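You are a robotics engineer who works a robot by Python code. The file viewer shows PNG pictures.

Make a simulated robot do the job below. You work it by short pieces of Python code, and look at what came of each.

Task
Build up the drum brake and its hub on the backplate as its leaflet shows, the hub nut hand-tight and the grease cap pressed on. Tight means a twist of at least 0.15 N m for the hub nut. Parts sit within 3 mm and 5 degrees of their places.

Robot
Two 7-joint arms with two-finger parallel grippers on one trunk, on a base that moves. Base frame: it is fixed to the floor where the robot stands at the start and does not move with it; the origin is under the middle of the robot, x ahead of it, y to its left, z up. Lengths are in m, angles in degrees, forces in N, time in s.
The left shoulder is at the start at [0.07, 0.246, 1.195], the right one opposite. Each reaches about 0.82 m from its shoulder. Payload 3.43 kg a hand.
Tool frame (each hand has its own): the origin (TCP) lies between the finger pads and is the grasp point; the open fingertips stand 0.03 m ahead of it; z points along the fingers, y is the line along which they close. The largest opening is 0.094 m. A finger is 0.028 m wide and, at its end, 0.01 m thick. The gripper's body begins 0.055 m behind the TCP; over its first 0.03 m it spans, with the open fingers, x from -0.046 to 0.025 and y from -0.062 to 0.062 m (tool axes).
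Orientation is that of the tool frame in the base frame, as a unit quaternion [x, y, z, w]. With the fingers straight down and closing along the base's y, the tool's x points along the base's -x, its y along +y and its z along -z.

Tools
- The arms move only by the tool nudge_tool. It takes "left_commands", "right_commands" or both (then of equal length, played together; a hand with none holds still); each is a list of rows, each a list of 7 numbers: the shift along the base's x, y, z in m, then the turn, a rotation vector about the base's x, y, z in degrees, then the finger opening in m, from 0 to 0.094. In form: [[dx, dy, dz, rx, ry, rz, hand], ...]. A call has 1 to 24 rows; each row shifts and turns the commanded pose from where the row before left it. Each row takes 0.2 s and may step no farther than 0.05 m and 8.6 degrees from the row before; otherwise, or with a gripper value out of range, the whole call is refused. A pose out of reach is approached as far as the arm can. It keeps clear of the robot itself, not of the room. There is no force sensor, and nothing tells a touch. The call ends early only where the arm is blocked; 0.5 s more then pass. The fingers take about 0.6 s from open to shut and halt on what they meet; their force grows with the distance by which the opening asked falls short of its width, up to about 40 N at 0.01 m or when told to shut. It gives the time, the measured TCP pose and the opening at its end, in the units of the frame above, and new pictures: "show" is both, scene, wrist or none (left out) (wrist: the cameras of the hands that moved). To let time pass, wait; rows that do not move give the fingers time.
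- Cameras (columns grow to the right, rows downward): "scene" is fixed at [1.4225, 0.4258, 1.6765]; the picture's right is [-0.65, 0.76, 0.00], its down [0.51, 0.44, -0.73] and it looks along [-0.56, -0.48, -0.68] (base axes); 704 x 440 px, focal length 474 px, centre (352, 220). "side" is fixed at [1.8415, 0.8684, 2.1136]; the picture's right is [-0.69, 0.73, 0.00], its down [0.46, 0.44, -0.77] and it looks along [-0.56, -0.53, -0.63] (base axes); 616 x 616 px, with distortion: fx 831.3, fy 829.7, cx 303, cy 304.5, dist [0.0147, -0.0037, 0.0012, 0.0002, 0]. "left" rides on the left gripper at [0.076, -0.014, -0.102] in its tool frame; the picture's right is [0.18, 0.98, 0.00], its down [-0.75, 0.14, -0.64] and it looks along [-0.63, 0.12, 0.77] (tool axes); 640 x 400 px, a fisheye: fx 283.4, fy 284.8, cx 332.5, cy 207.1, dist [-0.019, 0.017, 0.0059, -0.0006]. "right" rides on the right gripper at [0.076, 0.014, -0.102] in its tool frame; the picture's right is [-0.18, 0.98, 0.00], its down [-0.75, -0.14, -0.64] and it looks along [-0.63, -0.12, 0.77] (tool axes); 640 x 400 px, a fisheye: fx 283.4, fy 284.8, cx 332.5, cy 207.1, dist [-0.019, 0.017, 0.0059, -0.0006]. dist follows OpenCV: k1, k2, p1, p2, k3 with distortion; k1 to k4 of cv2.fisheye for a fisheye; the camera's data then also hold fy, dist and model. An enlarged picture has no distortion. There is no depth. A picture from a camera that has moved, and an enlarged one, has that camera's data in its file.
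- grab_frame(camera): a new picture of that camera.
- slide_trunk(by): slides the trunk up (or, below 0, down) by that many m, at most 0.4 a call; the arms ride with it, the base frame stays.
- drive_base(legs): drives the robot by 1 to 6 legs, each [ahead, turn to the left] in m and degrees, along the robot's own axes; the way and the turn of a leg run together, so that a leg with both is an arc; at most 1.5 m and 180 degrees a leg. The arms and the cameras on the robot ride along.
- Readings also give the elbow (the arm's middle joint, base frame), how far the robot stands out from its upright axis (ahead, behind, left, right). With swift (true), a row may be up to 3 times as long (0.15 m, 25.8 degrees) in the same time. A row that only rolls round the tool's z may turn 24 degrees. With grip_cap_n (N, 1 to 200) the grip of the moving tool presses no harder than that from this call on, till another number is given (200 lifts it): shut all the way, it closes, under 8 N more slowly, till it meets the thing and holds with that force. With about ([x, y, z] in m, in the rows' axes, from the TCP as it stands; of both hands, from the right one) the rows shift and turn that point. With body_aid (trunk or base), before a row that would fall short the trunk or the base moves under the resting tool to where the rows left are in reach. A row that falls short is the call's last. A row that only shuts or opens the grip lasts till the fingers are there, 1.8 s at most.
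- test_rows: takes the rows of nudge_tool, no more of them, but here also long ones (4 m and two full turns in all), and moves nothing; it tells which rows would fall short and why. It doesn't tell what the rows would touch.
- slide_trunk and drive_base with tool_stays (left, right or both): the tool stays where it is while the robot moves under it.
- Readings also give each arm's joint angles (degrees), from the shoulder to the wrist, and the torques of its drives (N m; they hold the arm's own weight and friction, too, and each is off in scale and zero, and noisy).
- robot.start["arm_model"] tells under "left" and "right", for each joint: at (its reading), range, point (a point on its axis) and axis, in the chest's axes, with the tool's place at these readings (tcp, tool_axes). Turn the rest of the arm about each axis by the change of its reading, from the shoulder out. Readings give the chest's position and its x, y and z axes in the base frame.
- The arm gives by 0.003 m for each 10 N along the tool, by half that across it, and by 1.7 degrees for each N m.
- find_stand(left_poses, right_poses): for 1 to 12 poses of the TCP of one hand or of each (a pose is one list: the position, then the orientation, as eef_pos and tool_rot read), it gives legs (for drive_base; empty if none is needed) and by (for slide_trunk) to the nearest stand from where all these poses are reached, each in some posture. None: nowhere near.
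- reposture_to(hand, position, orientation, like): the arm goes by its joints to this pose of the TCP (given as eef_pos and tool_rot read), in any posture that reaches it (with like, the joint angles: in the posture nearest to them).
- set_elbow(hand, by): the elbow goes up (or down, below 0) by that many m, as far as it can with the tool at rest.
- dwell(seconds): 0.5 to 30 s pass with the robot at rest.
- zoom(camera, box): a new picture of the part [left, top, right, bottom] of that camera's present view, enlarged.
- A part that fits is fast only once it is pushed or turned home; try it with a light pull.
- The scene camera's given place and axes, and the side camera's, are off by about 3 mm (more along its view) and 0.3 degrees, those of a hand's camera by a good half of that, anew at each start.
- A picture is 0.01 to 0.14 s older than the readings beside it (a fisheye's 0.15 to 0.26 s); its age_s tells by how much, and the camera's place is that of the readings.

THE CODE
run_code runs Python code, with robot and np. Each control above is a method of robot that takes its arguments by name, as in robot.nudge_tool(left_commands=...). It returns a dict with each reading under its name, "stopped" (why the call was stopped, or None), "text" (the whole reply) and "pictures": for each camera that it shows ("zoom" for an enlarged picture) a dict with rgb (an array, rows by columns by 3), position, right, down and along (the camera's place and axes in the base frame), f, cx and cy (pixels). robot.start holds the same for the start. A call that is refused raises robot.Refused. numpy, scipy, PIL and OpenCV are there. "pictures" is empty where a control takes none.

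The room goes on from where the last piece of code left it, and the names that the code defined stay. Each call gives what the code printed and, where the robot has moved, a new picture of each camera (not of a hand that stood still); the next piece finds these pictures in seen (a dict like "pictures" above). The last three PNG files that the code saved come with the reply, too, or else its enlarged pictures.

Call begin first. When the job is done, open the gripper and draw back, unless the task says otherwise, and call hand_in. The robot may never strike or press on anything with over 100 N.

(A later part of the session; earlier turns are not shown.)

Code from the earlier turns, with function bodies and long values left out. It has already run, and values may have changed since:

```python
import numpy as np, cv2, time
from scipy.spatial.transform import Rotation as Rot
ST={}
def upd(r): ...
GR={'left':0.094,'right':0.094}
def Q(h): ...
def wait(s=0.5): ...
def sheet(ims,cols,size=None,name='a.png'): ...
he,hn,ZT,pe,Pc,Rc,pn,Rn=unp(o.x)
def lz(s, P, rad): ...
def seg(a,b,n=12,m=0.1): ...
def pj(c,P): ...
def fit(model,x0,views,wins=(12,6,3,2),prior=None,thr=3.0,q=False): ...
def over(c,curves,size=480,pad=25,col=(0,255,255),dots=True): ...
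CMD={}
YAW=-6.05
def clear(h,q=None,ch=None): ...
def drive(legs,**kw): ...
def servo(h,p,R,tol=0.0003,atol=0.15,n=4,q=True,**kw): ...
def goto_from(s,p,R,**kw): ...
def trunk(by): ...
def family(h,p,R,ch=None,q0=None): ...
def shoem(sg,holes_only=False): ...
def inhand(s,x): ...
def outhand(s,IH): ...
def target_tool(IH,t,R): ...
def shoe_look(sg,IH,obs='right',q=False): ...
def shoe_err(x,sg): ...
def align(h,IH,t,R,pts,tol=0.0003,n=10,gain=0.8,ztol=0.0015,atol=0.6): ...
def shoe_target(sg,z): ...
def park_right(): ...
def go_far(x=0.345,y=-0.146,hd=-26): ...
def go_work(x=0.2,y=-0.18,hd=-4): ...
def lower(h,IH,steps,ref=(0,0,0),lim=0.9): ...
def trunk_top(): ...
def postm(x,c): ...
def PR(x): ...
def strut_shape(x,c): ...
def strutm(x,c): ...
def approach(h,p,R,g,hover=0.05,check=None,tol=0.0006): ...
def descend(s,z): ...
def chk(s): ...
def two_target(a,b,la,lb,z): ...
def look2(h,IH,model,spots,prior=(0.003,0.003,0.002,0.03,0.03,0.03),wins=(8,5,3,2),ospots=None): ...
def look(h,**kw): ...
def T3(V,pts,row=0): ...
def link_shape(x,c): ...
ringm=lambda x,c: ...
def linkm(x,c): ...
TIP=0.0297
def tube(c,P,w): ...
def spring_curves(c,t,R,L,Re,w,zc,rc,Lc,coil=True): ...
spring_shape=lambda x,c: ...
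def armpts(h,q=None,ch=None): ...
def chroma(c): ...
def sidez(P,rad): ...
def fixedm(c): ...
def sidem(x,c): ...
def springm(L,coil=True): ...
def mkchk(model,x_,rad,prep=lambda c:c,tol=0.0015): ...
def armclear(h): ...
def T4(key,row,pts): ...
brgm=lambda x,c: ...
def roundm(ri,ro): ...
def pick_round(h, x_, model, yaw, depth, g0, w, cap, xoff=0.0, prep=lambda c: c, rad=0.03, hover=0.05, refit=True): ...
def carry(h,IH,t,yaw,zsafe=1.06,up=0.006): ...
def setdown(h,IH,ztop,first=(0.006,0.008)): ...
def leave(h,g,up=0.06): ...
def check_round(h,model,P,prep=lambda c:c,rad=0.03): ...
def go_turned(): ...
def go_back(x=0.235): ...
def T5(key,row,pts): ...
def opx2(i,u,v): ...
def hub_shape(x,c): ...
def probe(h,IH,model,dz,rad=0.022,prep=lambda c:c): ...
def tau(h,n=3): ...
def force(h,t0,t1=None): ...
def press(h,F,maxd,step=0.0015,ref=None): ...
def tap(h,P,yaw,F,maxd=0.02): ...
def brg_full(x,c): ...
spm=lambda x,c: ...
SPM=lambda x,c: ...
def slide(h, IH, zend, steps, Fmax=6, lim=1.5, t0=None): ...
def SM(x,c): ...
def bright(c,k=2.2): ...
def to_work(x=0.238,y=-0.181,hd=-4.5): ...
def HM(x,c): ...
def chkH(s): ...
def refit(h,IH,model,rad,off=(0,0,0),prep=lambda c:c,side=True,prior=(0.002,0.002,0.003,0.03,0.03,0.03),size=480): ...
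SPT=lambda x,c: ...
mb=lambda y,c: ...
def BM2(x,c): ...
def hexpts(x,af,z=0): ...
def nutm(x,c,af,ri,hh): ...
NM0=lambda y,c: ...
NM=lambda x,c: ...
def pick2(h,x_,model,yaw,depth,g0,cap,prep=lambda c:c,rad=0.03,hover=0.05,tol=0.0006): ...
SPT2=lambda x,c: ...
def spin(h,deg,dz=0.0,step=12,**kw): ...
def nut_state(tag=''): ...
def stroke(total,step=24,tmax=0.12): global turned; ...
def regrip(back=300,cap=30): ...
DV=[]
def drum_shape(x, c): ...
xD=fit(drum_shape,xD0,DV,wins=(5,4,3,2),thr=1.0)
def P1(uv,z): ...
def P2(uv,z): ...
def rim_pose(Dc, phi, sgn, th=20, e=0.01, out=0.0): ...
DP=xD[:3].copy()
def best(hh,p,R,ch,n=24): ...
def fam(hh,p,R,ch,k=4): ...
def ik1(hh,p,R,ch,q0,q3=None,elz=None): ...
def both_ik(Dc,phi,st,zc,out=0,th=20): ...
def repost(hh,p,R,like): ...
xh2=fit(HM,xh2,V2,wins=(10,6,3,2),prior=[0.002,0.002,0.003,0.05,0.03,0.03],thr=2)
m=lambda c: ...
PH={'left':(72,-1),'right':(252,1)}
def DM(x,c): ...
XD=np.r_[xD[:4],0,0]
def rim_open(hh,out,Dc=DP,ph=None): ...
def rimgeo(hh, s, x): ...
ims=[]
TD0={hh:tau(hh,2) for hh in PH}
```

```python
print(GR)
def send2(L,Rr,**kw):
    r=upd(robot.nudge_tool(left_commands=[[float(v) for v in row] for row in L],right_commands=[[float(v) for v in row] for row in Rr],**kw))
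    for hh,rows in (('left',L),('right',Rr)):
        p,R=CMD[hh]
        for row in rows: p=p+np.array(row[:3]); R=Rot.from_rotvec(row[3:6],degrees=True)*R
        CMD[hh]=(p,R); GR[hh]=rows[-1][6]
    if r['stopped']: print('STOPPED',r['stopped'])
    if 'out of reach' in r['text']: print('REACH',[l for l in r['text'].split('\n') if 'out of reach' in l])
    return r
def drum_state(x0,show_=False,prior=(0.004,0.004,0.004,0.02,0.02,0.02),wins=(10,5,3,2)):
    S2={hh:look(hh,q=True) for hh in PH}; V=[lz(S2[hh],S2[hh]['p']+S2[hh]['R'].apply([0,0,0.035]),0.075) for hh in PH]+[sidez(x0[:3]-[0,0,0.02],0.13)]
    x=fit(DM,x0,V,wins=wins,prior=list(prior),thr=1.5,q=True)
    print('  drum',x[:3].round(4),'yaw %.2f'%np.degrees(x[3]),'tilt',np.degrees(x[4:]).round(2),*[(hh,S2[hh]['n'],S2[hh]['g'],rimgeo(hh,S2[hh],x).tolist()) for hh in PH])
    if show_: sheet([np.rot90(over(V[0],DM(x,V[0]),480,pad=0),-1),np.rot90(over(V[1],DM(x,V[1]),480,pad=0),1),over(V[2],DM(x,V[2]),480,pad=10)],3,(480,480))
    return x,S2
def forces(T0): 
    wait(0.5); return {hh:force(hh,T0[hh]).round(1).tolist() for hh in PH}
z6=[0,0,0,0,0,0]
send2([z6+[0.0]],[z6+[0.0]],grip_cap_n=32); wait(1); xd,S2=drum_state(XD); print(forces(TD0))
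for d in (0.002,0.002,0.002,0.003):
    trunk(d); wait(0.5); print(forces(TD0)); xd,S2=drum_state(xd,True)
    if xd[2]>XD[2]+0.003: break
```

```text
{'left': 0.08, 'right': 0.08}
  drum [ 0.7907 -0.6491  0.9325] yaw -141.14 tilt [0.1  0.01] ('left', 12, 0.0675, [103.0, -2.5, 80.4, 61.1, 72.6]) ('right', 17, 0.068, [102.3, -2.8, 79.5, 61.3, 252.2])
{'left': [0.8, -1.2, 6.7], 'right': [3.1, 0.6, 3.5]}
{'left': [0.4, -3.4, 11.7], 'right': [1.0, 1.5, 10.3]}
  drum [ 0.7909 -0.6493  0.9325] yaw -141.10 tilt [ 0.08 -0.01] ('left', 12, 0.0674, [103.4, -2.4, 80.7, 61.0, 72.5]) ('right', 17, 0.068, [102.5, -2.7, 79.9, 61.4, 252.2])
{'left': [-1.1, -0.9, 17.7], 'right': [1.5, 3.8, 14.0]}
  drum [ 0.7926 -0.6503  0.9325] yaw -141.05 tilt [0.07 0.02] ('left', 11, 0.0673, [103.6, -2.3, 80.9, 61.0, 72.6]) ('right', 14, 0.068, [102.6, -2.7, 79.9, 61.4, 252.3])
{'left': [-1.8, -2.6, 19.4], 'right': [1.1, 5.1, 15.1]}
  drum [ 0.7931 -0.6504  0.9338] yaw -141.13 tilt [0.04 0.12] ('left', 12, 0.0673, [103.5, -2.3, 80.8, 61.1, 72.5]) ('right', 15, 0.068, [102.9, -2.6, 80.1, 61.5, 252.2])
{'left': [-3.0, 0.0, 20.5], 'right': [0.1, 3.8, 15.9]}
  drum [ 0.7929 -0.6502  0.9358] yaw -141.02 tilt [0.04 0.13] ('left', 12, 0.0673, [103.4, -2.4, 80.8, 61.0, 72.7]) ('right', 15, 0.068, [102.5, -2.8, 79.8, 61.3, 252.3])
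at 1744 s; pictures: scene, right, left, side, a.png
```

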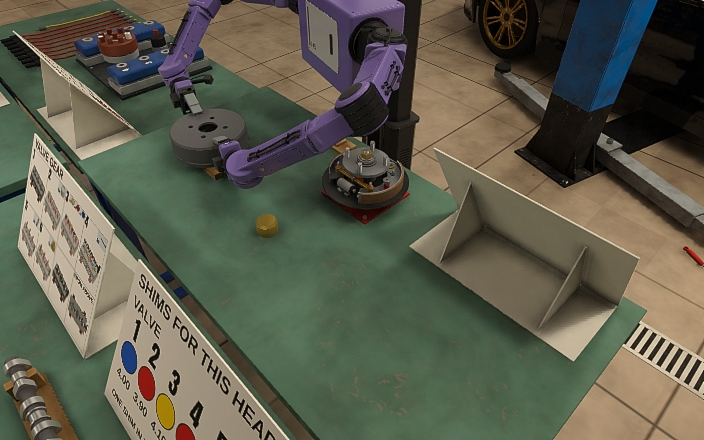

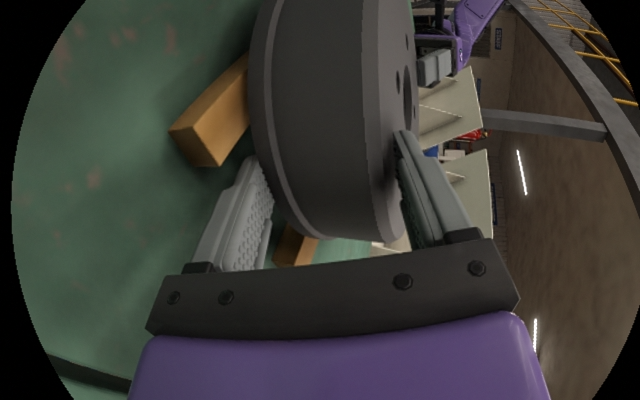

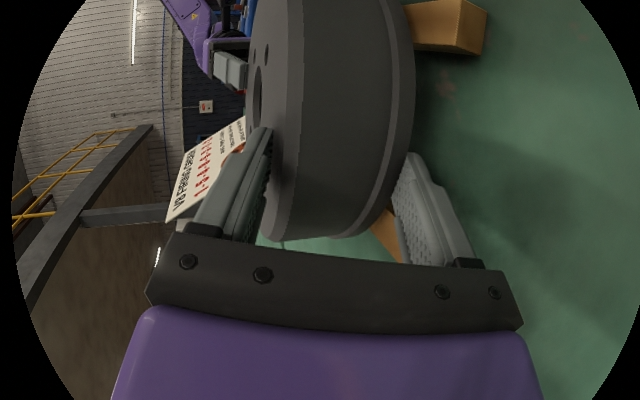

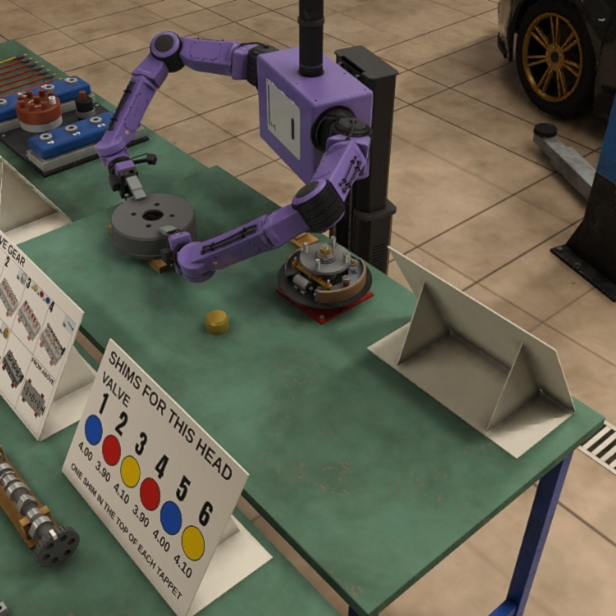

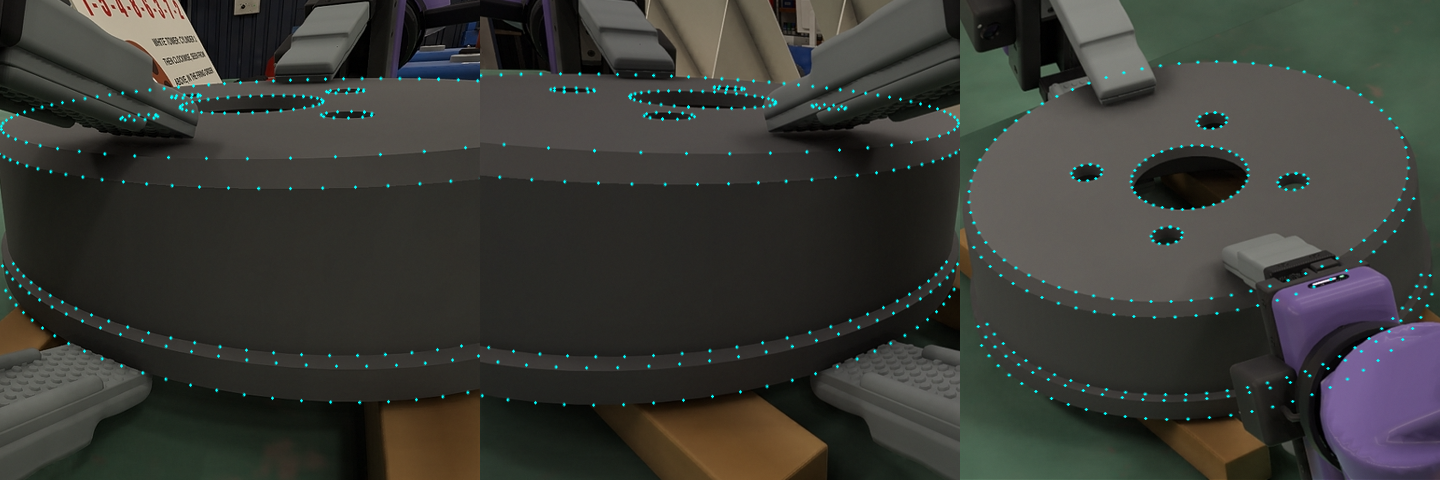

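```python
def move2(xd,d=(0,0,0),rv=(0,0,0),step=0.006,astep=0.8,test=True,ramp=True):
    d=np.array(d,float); rv=np.array(rv,float); n=int(max(1,np.ceil(np.linalg.norm(d)/step),np.ceil(np.linalg.norm(rv)/astep)))
    w=np.ones(n) if (n<4 or not ramp) else np.r_[0.33,0.67,np.ones(n-2),0.67,0.33]; w=w/w.sum(); assert len(w)<=24
    f=np.r_[0,np.cumsum(w)]; rows={}
    for hh in PH:
        p0=CMD[hh][0]; P=[xd[:3]+d*k+Rot.from_rotvec(rv*k,degrees=True).apply(p0-xd[:3]) for k in f]
        rows[hh]=[list(P[i+1]-P[i])+list(rv*w[i])+[GR[hh]] for i in range(len(w))]
    if test and np.linalg.norm(d)>0.01:
        r=robot.test_rows(left_commands=[[float(v) for v in r_] for r_ in rows['left']],right_commands=[[float(v) for v in r_] for r_ in rows['right']]); print('  test:',r['text'][:200].replace('\n',' '))
        assert 'fall short' not in r['text'] or 'no row' in r['text'].lower() or 'none' in r['text'].lower(), r['text']
    send2(rows['left'],rows['right'])
    x=xd.copy(); x[:3]+=d; R=Rot.from_rotvec(rv,degrees=True)*PR(xd); z=R.apply([0,0,1]); t_=np.cross([0,0,1],z); x[3]=xd[3]+np.radians(rv[2]); x[4:]=t_[:2]
    return x
trunk(0.004); xd[2]+=0.004; xd,S2=drum_state(xd)
xd=move2(xd,[-0.02,0.0,0.003],step=0.004); xd,S2=drum_state(xd,True); print(forces(TD0),Q('left'),Q('right'))
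```

```text
drum [ 0.7928 -0.6504  0.94  ] yaw -141.14 tilt [0.07 0.2 ] ('left', 14, 0.0673, [103.5, -2.2, 80.8, 61.1, 72.6]) ('right', 17, 0.068, [102.7, -2.7, 80.0, 61.4, 252.2])
  test: every row is in reach
  drum [ 0.7709 -0.654   0.9439] yaw -140.73 tilt [-2.09  0.7 ] ('left', 13, 0.0674, [110.2, 5.8, 84.7, 68.2, 71.6]) ('right', 15, 0.068, [96.0, -2.9, 75.9, 62.0, 253.5])
{'left': [-2.7, -0.4, 19.2], 'right': [0.6, 3.7, 14.5]} [ 99.2  54.7  49.6 102.7  19.1 -44.9 -16.8] [ 98.9  53.   49.1  95.2  21.4 -57.1 -13.6]
at 1749 s; pictures: scene, right, left, side, a.png
```

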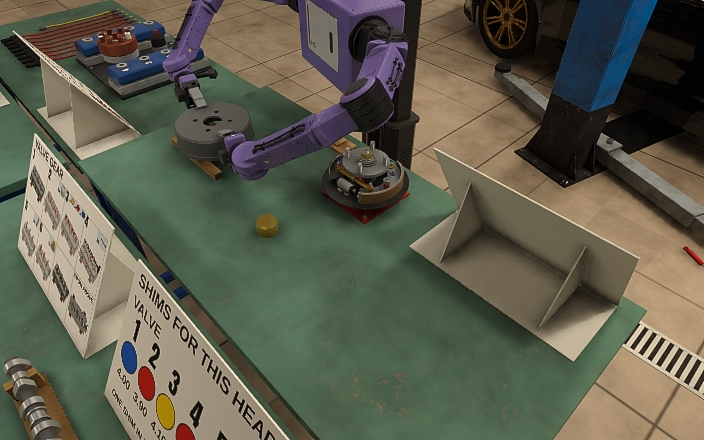

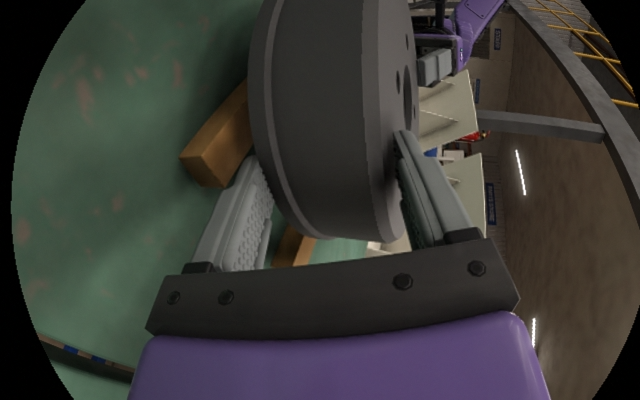

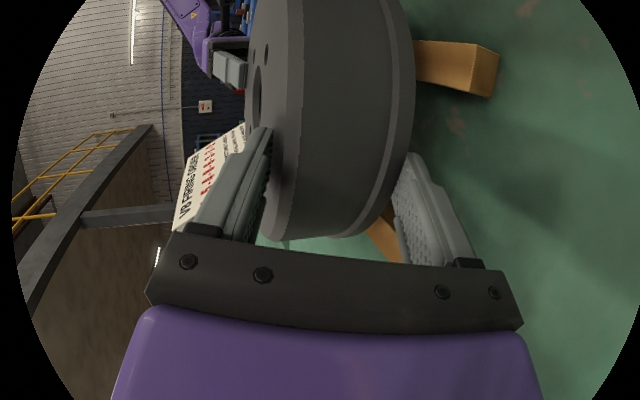

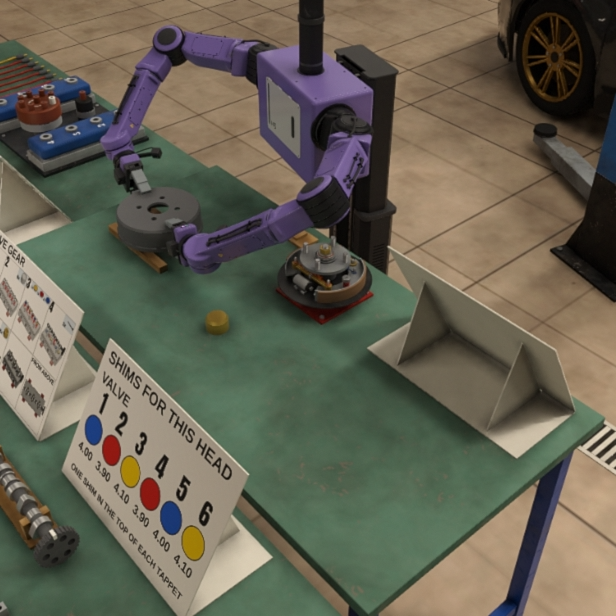

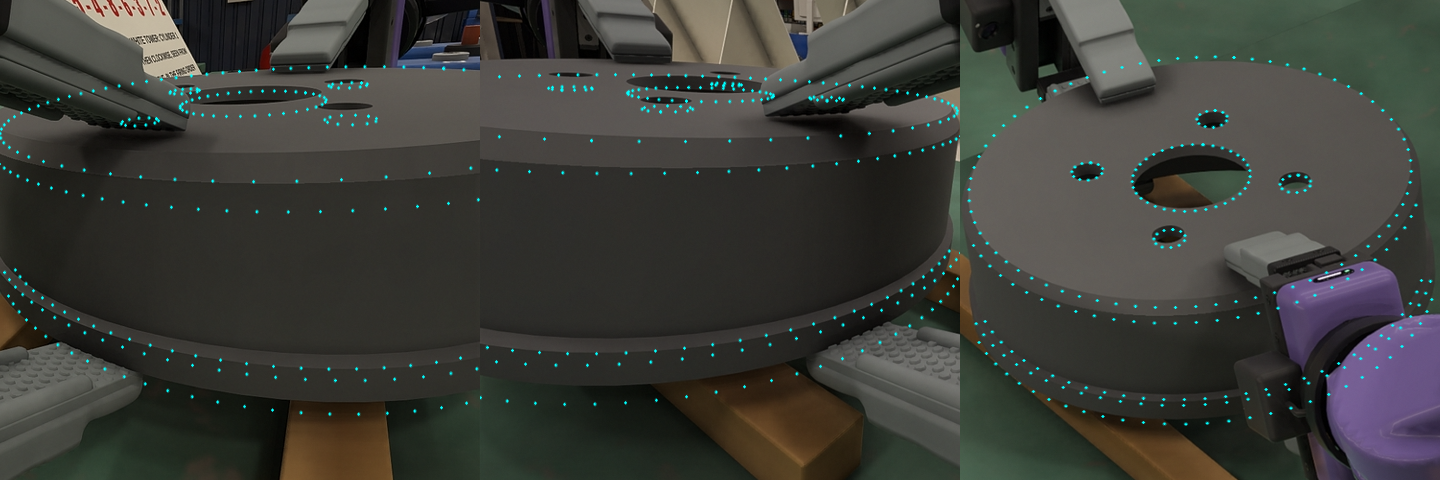

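```python
class _S(dict): pass
IHD={}
for hh in PH:
    p,R,g=rim_pose(XD[:3],*PH[hh],e=0.0098); IHD[hh]=inhand({'p':p+[0,0,0.0002],'R':R},XD)
def drum_state(show_=False,prior=(0.003,0.003,0.003,0.02,0.02,0.02),wins=(8,5,3,2),update=True):
    S2={hh:look(hh,q=True) for hh in PH}; xs_=[outhand(S2[hh],IHD[hh]) for hh in PH]; x0=np.mean(xs_,0)
    if abs(xs_[0][3]-xs_[1][3])>1: x0[3]=xs_[0][3]
    V=[lz(S2[hh],S2[hh]['p']+S2[hh]['R'].apply([0,0,0.035]),0.075) for hh in PH]
    I2={}
    for i,hh in enumerate(PH):
        xi=fit(DM,xs_[i],[V[i]],wins=wins,prior=list(prior),thr=1.5,q=True); I2[hh]=inhand(S2[hh],xi); xs_[i]=xi
    x0=np.mean(xs_,0); V.append(sidez(x0[:3]-[0,0,0.02],0.13))
    x=fit(DM,x0,V,wins=(6,3,2),prior=list(prior),thr=1.5,q=True)
    print('  drum',x[:3].round(4),'yaw %.2f'%np.degrees(x[3]),'tilt',np.degrees(x[4:]).round(2),'L-R',((xs_[0]-xs_[1])[:3]*1000).round(1),*[(hh,S2[hh]['n'],S2[hh]['g'],rimgeo(hh,S2[hh],xs_[i]).tolist()) for i,hh in enumerate(PH)])
    if update: IHD.update(I2)
    if show_: sheet([np.rot90(over(V[0],DM(x,V[0]),480,pad=0),-1),np.rot90(over(V[1],DM(x,V[1]),480,pad=0),1),over(V[2],DM(x,V[2]),480,pad=10)],3,(480,480))
    return x,S2
xd,S2=drum_state(True)
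def batten(u):
    o=XD[:3]*[1,1,0]; R=Rot.from_euler('z',YAW,degrees=True); c=lambda a,b,z:o+R.apply([u+a,b,z]); return [seg(c(a,-0.13,0.8703),c(a,0.13,0.8703),30,0) for a in(-0.011,0.011)]+[seg(c(-0.011,b,z),c(0.011,b,z),6,0) for b in(-0.13,0.13) for z in (ZT,0.8703)]
BT=batten(0.06)+batten(-0.06)
cR=lz(S2['right'],np.array([0.72,-0.765,0.865]),0.05); cL=lz(S2['left'],np.array([0.745,-0.53,0.865]),0.05)
def draw(c,curves):
    im=np.ascontiguousarray(c['rgb']).copy()
    for cv_ in curves:
        for uv in pj(c,cv_):
            if np.all(np.isfinite(uv)) and np.abs(uv).max()<5000: cv2.circle(im,(int(round(uv[0])),int(round(uv[1]))),2,(0,255,255),-1)
    return im
sheet([draw(DV[0],BT),draw(cR,BT),draw(cL,BT)],3,(480,480),name='b.png')
```

```text
drum [ 0.7734 -0.6507  0.9477] yaw -140.94 tilt [0.17 0.11] L-R [-0.3 -0.9  0.4] ('left', 12, 0.0674, [104.4, -2.2, 81.4, 61.1, 72.5]) ('right', 15, 0.068, [102.9, -2.6, 80.2, 61.5, 252.5])
at 1750 s; pictures: scene, side, a.png, b.png
```

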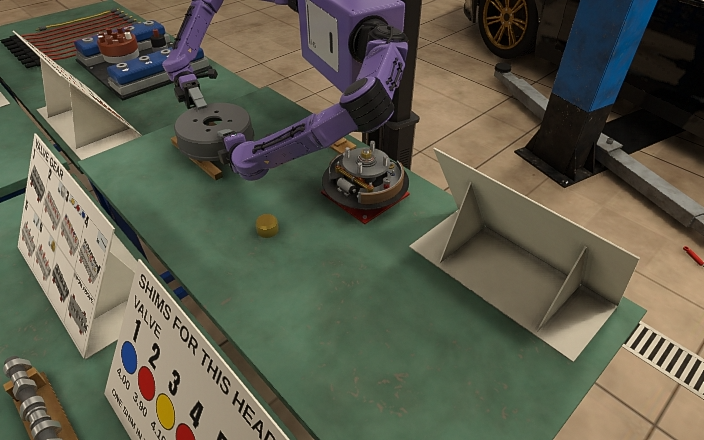

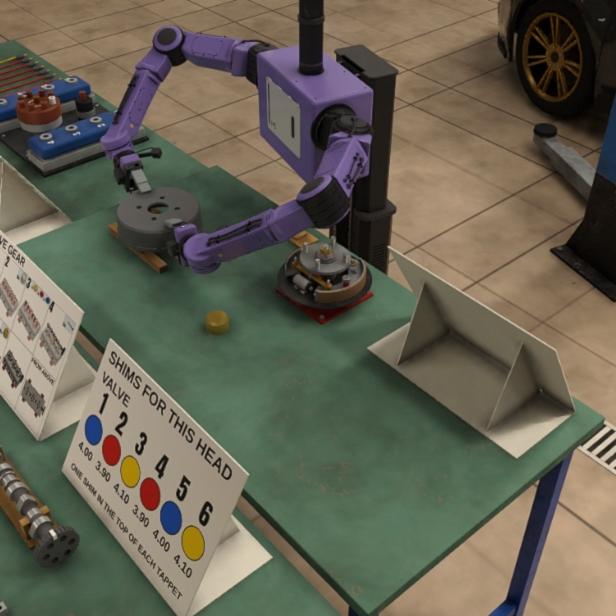

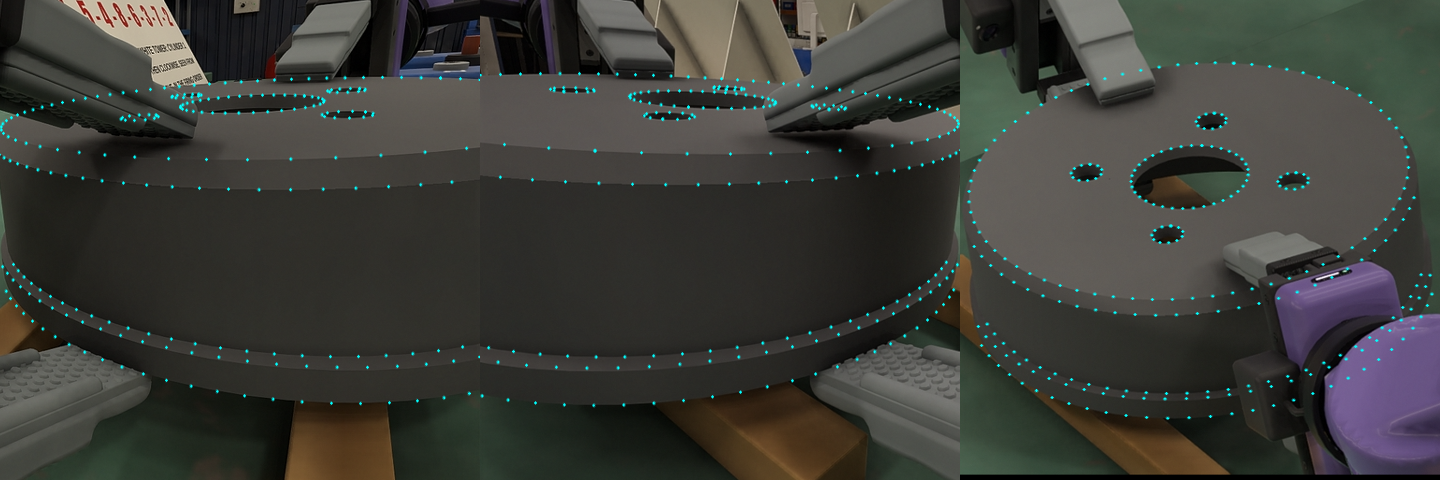

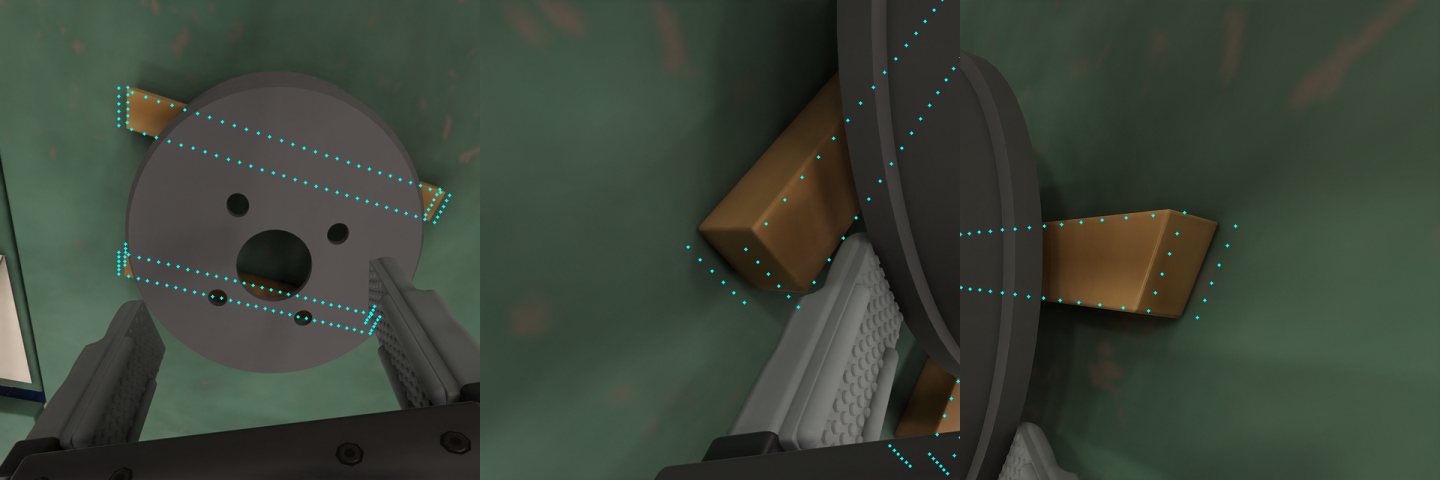

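```python
trunk(0.03); xd,S2=drum_state(); trunk_top(); xd,S2=drum_state()
st=ST['robot x, y, heading']; Rh=Rot.from_euler('z',st[2],degrees=True); tgt=np.r_[st[:2],1.085]+Rh.apply([0.41,-0.079,0]); D=tgt-xd[:3]; print(D)
for k in range(3):
    move2(xd,D/3,step=0.005); xd,S2=drum_state(k==2); print(Q('left').round(),Q('right').round(),clear('left'))
    assert max(rimgeo(hh,S2[hh],outhand(S2[hh],IHD[hh]))[0] for hh in PH)<106.5
```

```text
drum [ 0.7736 -0.651   0.9782] yaw -140.92 tilt [0.07 0.1 ] L-R [-0.6 -0.8  0.2] ('left', 18, 0.0673, [104.5, -2.1, 81.5, 61.1, 72.5]) ('right', 18, 0.068, [102.9, -2.6, 80.2, 61.5, 252.5])
  drum [ 0.7733 -0.6514  1.041 ] yaw -141.01 tilt [0.02 0.08] L-R [-0.6 -0.8  0.3] ('left', 25, 0.0673, [104.5, -2.1, 81.5, 61.1, 72.4]) ('right', 23, 0.068, [102.9, -2.6, 80.2, 61.5, 252.4])
[-0.0918 -0.0324  0.044 ]
  test: every row is in reach
  drum [ 0.743  -0.6622  1.0557] yaw -140.92 tilt [0.14 0.09] L-R [-0.7 -0.9  0.2] ('left', 26, 0.0673, [104.7, -2.1, 81.5, 61.1, 72.5]) ('right', 23, 0.068, [103.0, -2.6, 80.2, 61.5, 252.5])
[102.  56.  49. 110.  17. -38. -17.] [104.  60.  46. 102.  18. -57. -12.] [0.205 0.205 0.413]
  test: every row is in reach
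  drum [ 0.7132 -0.6727  1.0712] yaw -140.92 tilt [-0.02  0.03] L-R [-0.5 -0.6 -0.1] ('left', 30, 0.0673, [104.8, -2.1, 81.5, 61.1, 72.5]) ('right', 29, 0.068, [103.0, -2.6, 80.2, 61.5, 252.5])
[104.  57.  48. 117.  15. -32. -18.] [110.  67.  42. 107.  14. -58.  -9.] [0.208 0.208 0.413]
  test: every row is in reach
  drum [ 0.681  -0.6837  1.0853] yaw -140.83 tilt [-0.24 -0.01] L-R [-0.4 -1.  -0.3] ('left', 33, 0.0673, [105.0, -2.0, 81.6, 61.1, 72.6]) ('right', 35, 0.068, [103.0, -2.6, 80.2, 61.5, 252.6])
[106.  57.  49. 123.  14. -26. -19.] [117.  75.  37. 113.   7. -61.  -3.] [0.211 0.211 0.416]
at 1764 s; pictures: scene, right, left, side, a.png
```

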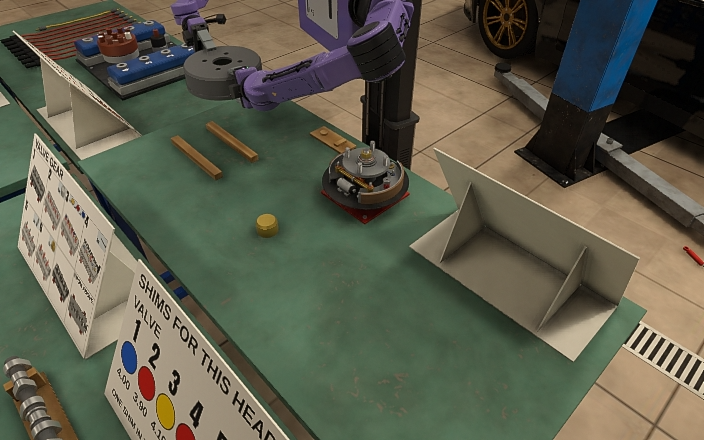

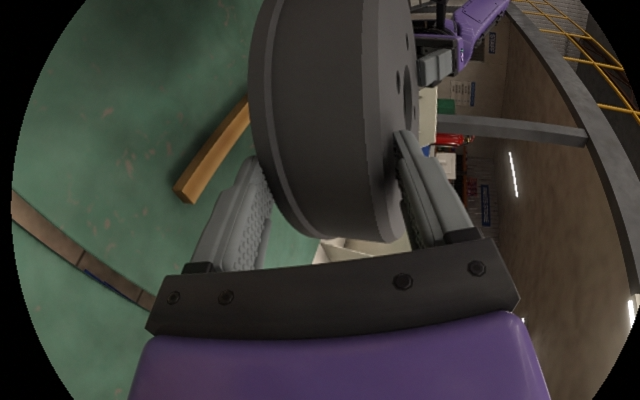

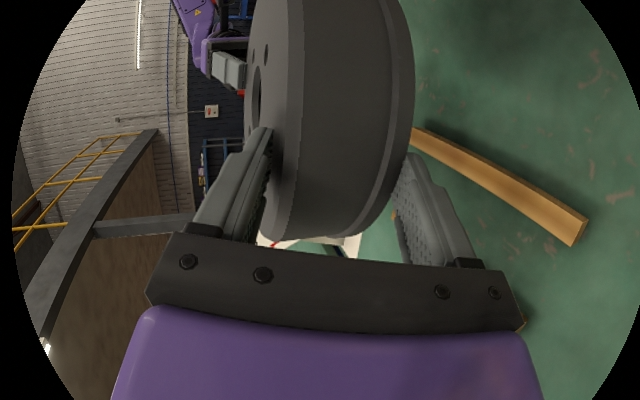

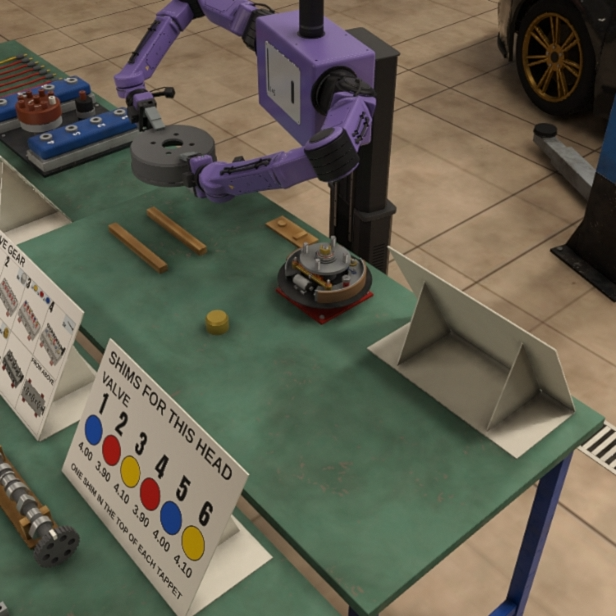

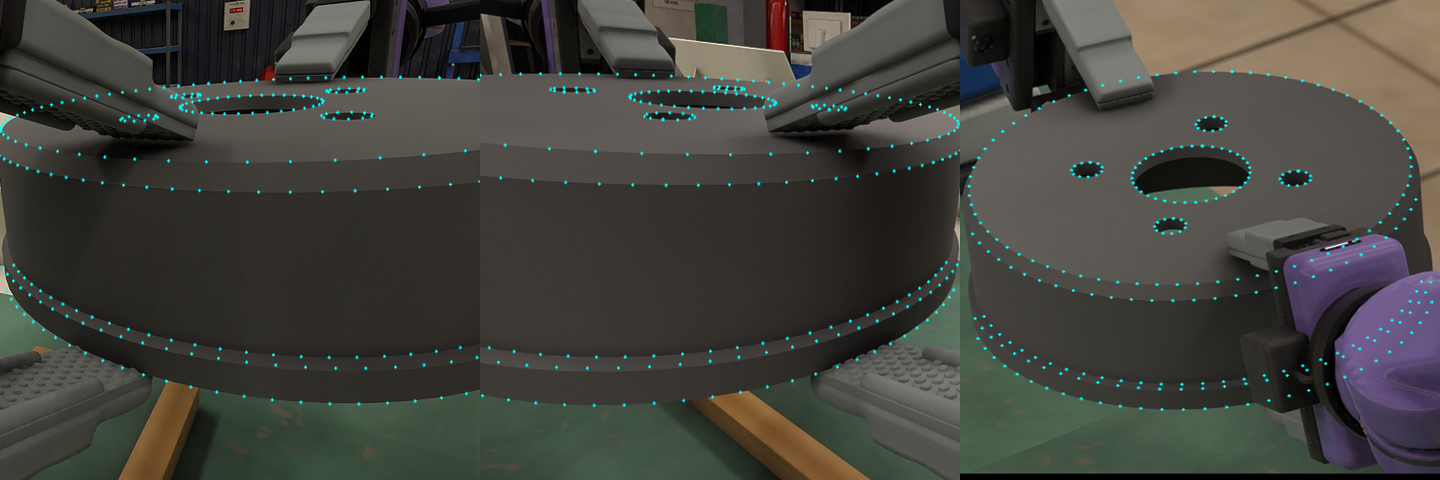

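```python
def radial(xd,dl,dr,dz=0.0,g=None,n=1):
    rows={}
    for hh,d in (('left',dl),('right',dr)):
        u=CMD[hh][0]-xd[:3]; u[2]=0; u/=np.linalg.norm(u); rows[hh]=[list(u*d/n+[0,0,dz/n])+[0,0,0,GR[hh] if g is None else g]]*n
    return send2(rows['left'],rows['right'])
radial(xd,-0.0015,-0.0015); xd,S2=drum_state()
need=(np.degrees(xh2[3]-xd[3]))%90; print('turn needed',need)
for d in (15,28,need-43):
    drive([[0,float(d)]]); xd,S2=drum_state(True); print(clear('left'),armclear('left'))
    assert max(rimgeo(hh,S2[hh],outhand(S2[hh],IHD[hh]))[0] for hh in PH)<106.5
```

```text
drum [ 0.6812 -0.6835  1.0854] yaw -140.88 tilt [-0.26 -0.02] L-R [-0.3 -0.8 -0.3] ('left', 33, 0.0673, [105.0, -2.0, 81.6, 61.1, 72.5]) ('right', 35, 0.068, [103.0, -2.6, 80.2, 61.5, 252.5])
turn needed 71.78704692232523
drive None [0.3243, -0.4628, -5.6] chest [0.3264, -0.4718, 1.2597]
  drum [ 0.7243 -0.5851  1.0853] yaw -126.14 tilt [-0.11 -0.03] L-R [ 0.  -0.1  0.3] ('left', 37, 0.0673, [104.9, -2.0, 81.6, 61.1, 87.2]) ('right', 32, 0.068, [103.0, -2.6, 80.2, 61.5, 267.2])
[0.192 0.162 0.301] [0.187 0.16  0.303]
drive None [0.3183, -0.469, 22.2] chest [0.3241, -0.4667, 1.2591]
  drum [ 0.7317 -0.383   1.0856] yaw -98.30 tilt [-0.19 -0.19] L-R [ 0.2 -0.5 -0.2] ('left', 32, 0.0673, [104.9, -2.0, 81.6, 61.1, 115.2]) ('right', 30, 0.068, [103.0, -2.6, 80.2, 61.5, 295.1])
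[0.366 0.151 0.151] [0.361 0.145 0.146]
drive None [0.3245, -0.4707, 50.6] chest [0.3232, -0.4656, 1.2599]
  drum [ 0.6412 -0.1981  1.0855] yaw -69.70 tilt [-0.09 -0.16] L-R [ 0.  -0.5 -0.3] ('left', 11, 0.0673, [104.9, -2.0, 81.6, 61.1, 143.7]) ('right', 12, 0.068, [103.0, -2.6, 80.2, 61.5, 323.7])
[0.575 0.265 0.187] [0.567 0.259 0.178]
at 1775 s; pictures: scene, right, left, side, a.png
```

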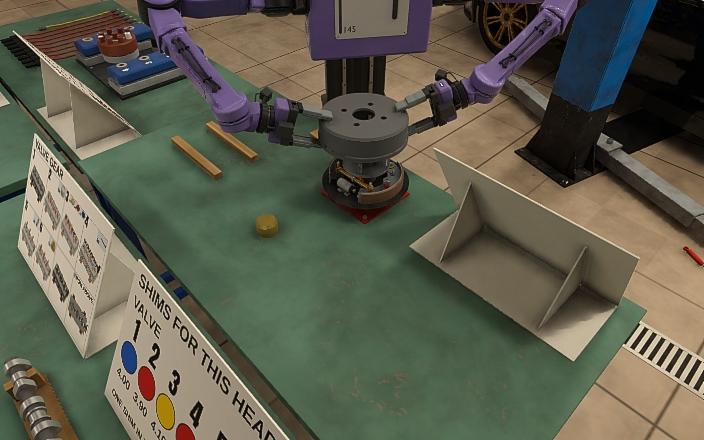

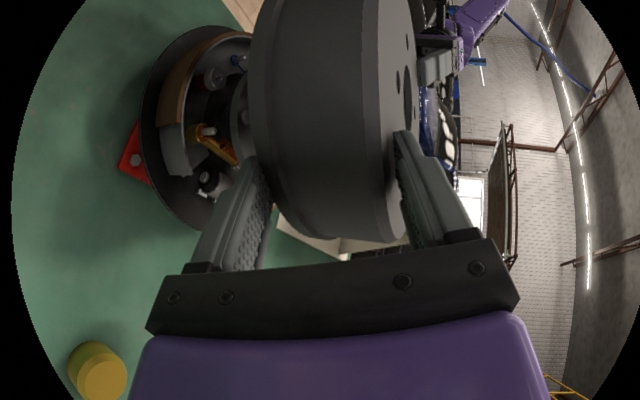

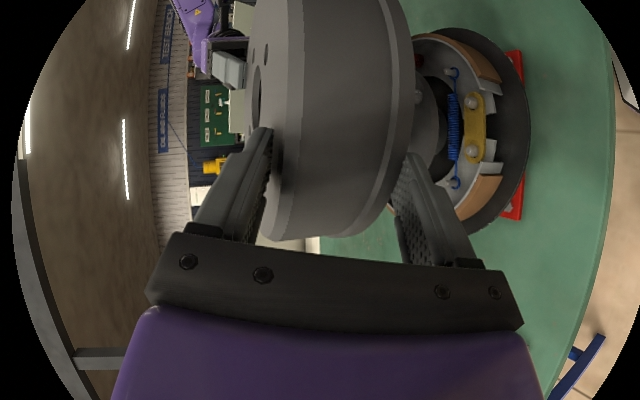

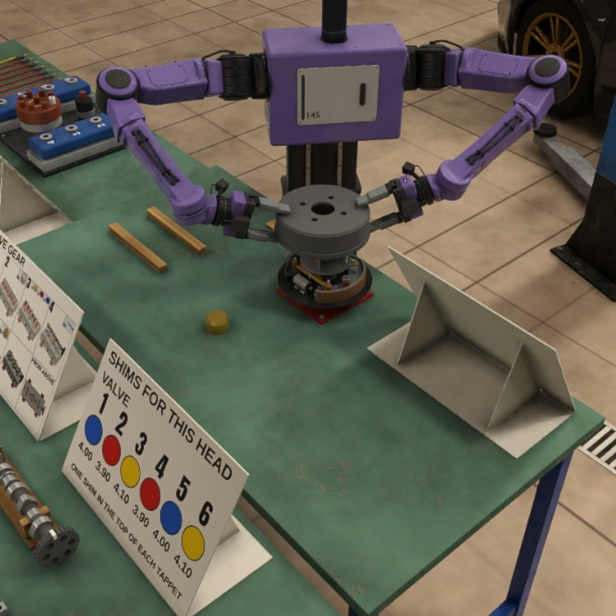

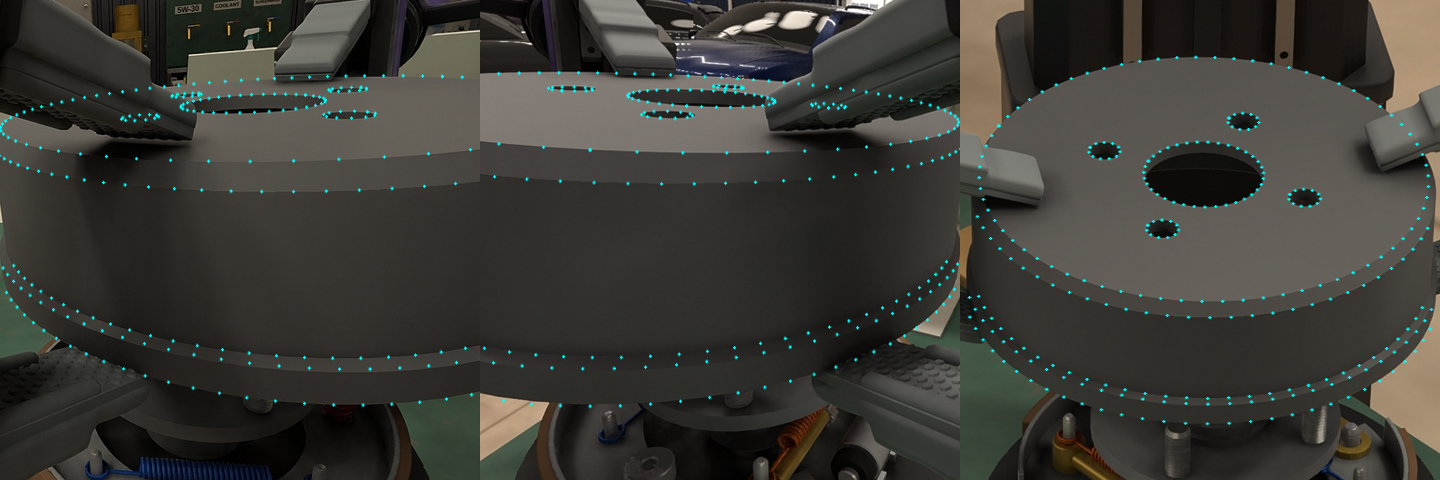

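```python
TY=xh2[3]-np.pi; TC=xh2[:2].copy()
def derr(xd): return np.r_[TC-xd[:2],0],np.degrees([-xd[4],-xd[5],TY-xd[3]])
e,r=derr(xd); move2(xd,e,r*[0,0,1],step=0.004); xd,S2=drum_state()
trunk(1.012-xd[2]); xd,S2=drum_state(True); print(clear('left'),armclear('left'))
for i in range(6):
    e,r=derr(xd); print('err',(e*1000).round(2),r.round(2))
    if np.linalg.norm(e)<0.0004 and np.abs(r).max()<0.3: break
    move2(xd,e*0.8,r*0.8*(np.abs(r)>0.2)); xd,S2=drum_state(True)
```

```text
test: every row is in reach
  drum [ 0.6485 -0.18    1.0842] yaw -69.06 tilt [-0.32 -0.15] L-R [ 0.1 -0.6 -0.4] ('left', 9, 0.0673, [104.9, -2.0, 81.8, 61.2, 144.2]) ('right', 12, 0.068, [103.0, -2.6, 80.2, 61.5, 324.3])
  drum [ 0.649  -0.1797  1.0122] yaw -69.06 tilt [-0.16 -0.04] L-R [ 0.1 -0.1  0.5] ('left', 9, 0.0673, [105.0, -2.0, 81.9, 61.2, 144.3]) ('right', 10, 0.068, [103.0, -2.6, 80.2, 61.5, 324.4])
[0.543 0.227 0.157] [0.535 0.219 0.149]
err [-0.09 -0.2   0.  ] [ 0.16  0.04 -0.03]
at 1780 s; pictures: scene, right, left, side, a.png
```

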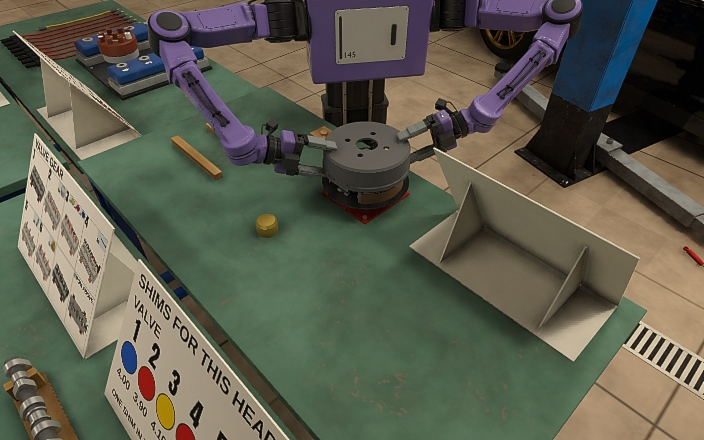

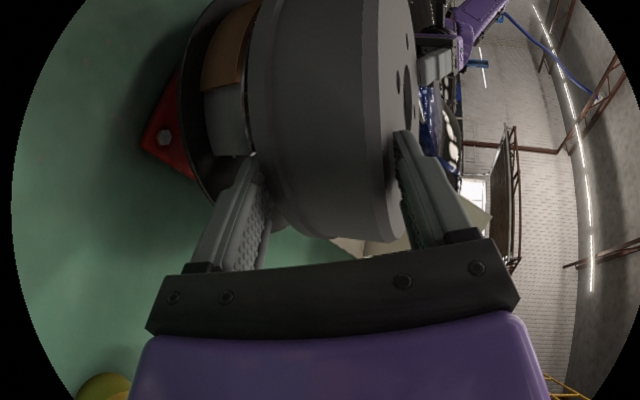

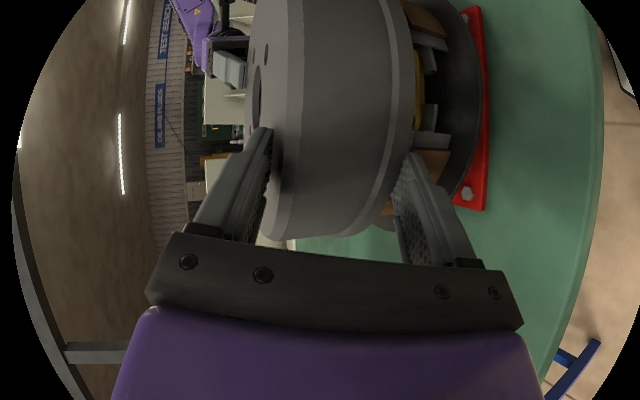

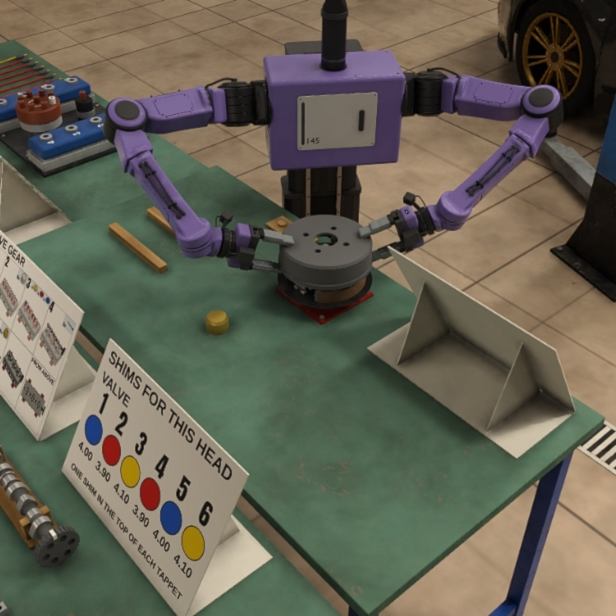

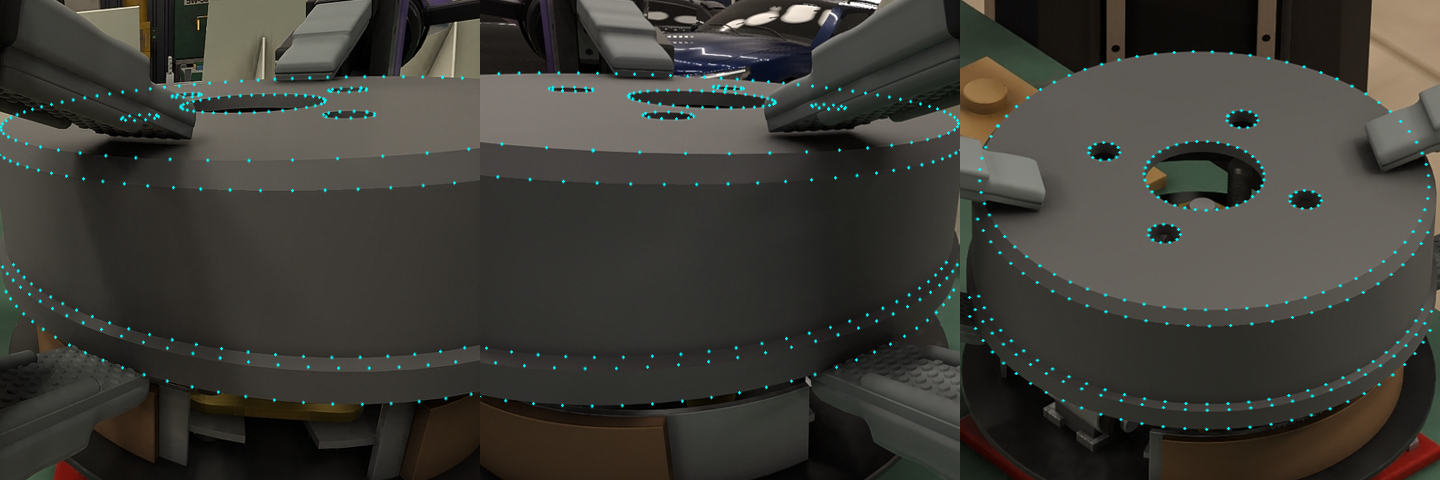

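```python
TD1={hh:tau(hh,2) for hh in PH}
def lower2(steps,Fmax=6):
    global xd,S2
    for d in steps:
        z0=xd[2]; trunk(-d); xd,S2=drum_state(); F=forces(TD1); e,r=derr(xd)
        print('     lag %.1f'%((d-(z0-xd[2]))*1000),'err',(e[:2]*1000).round(2),r.round(2),F)
        if -(F['left'][2]+F['right'][2])>Fmax: print('contact'); return False
    return True
ok=lower2([0.005,0.005,0.005,0.002])
c1=sidez(xd[:3],0.07)
if ok: ok=lower2([0.0015,0.0015,0.002,0.002,0.003])
xd,S2=drum_state(True); sheet([c1,sidez(xd[:3],0.07)],2,(616,616),name='b.png')
```

```text
drum [ 0.6488 -0.1801  1.0068] yaw -69.11 tilt [-0.14  0.02] L-R [ 0.1 -0.3  0.3] ('left', 9, 0.0673, [105.0, -2.1, 81.8, 61.1, 144.4]) ('right', 10, 0.068, [103.0, -2.6, 80.3, 61.5, 324.3])
     lag -0.4 err [0.2 0.2] [ 0.14 -0.02  0.02] {'left': [-0.5, 0.8, 0.6], 'right': [-0.1, 0.4, -0.5]}
  drum [ 0.6492 -0.1799  1.0019] yaw -69.15 tilt [-0.17 -0.02] L-R [-0.2 -0.2  0.6] ('left', 9, 0.0673, [105.0, -2.1, 81.8, 61.1, 144.3]) ('right', 10, 0.068, [103.0, -2.6, 80.3, 61.5, 324.3])
     lag 0.0 err [-0.21  0.  ] [0.17 0.02 0.06] {'left': [-0.5, 1.2, 0.5], 'right': [-0.2, -0.1, -0.4]}
  drum [ 0.6491 -0.18    0.997 ] yaw -69.06 tilt [-0.13 -0.01] L-R [ 0.1 -0.4  0.7] ('left', 8, 0.0673, [105.0, -2.0, 81.9, 61.2, 144.4]) ('right', 10, 0.068, [103.0, -2.6, 80.3, 61.5, 324.4])
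     lag 0.2 err [-0.18  0.04] [ 0.13  0.01 -0.03] {'left': [-1.7, 0.6, 0.5], 'right': [0.6, -0.6, 0.2]}
  drum [ 0.6489 -0.1801  0.9951] yaw -69.02 tilt [-0.2  -0.02] L-R [-0.  -0.2  0.4] ('left', 9, 0.0673, [105.0, -2.0, 81.9, 61.2, 144.4]) ('right', 10, 0.068, [103.1, -2.6, 80.3, 61.5, 324.4])
     lag 0.1 err [0.06 0.22] [ 0.2   0.02 -0.07] {'left': [0.1, 0.2, -0.2], 'right': [0.6, 0.6, -0.4]}
  drum [ 0.6491 -0.1799  0.9936] yaw -69.03 tilt [-0.18 -0.07] L-R [ 0.  -0.1  0.5] ('left', 9, 0.0673, [105.0, -2.0, 81.8, 61.2, 144.4]) ('right', 10, 0.068, [103.0, -2.6, 80.3, 61.5, 324.4])
     lag 0.0 err [-0.15  0.02] [ 0.18  0.07 -0.07] {'left': [0.0, 0.3, 0.0], 'right': [0.3, -0.2, 0.2]}
  drum [ 0.649  -0.1803  0.9921] yaw -69.07 tilt [-0.1  -0.02] L-R [ 0.2 -0.3  0.5] ('left', 9, 0.0673, [105.0, -2.0, 81.9, 61.2, 144.3]) ('right', 10, 0.068, [103.1, -2.6, 80.4, 61.5, 324.4])
     lag -0.0 err [0.01 0.37] [ 0.1   0.02 -0.02] {'left': [0.8, 0.8, -0.0], 'right': [-0.0, 1.1, -1.2]}
  drum [ 0.6491 -0.1802  0.9897] yaw -69.11 tilt [-0.17 -0.03] L-R [ 0.1 -0.3  0.2] ('left', 9, 0.0673, [105.0, -2.0, 81.9, 61.2, 144.3]) ('right', 9, 0.068, [103.0, -2.6, 80.4, 61.5, 324.3])
     lag -0.4 err [-0.15  0.26] [0.17 0.03 0.02] {'left': [-0.3, 0.9, 0.7], 'right': [-0.2, -0.8, -0.3]}
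  drum [ 0.6486 -0.1799  0.9878] yaw -68.97 tilt [-0.16 -0.05] L-R [ 0.1 -0.6  0.5] ('left', 9, 0.0673, [105.0, -2.0, 81.9, 61.2, 144.4]) ('right', 10, 0.068, [103.1, -2.6, 80.4, 61.5, 324.4])
     lag 0.1 err [ 0.37 -0.05] [ 0.16  0.05 -0.12] {'left': [-0.7, 0.0, 0.4], 'right': [-0.2, -0.1, 0.1]}
  drum [ 0.6487 -0.1797  0.9847] yaw -69.03 tilt [-0.19 -0.07] L-R [ 0.2 -0.6  0.3] ('left', 9, 0.0673, [105.0, -2.0, 81.9, 61.2, 144.3]) ('right', 9, 0.068, [103.1, -2.6, 80.5, 61.5, 324.4])
     lag -0.1 err [ 0.25 -0.24] [ 0.19  0.07 -0.06] {'left': [-1.1, 0.2, 0.9], 'right': [0.5, -1.4, 0.4]}
  drum [ 0.6488 -0.1796  0.9848] yaw -68.98 tilt [-0.23 -0.1 ] L-R [ 0.  -0.3  0.1] ('left', 9, 0.0673, [105.0, -2.0, 81.9, 61.2, 144.4]) ('right', 9, 0.068, [103.1, -2.6, 80.4, 61.5, 324.4])
at 1804 s; pictures: scene, right, left, side, a.png, b.png
```

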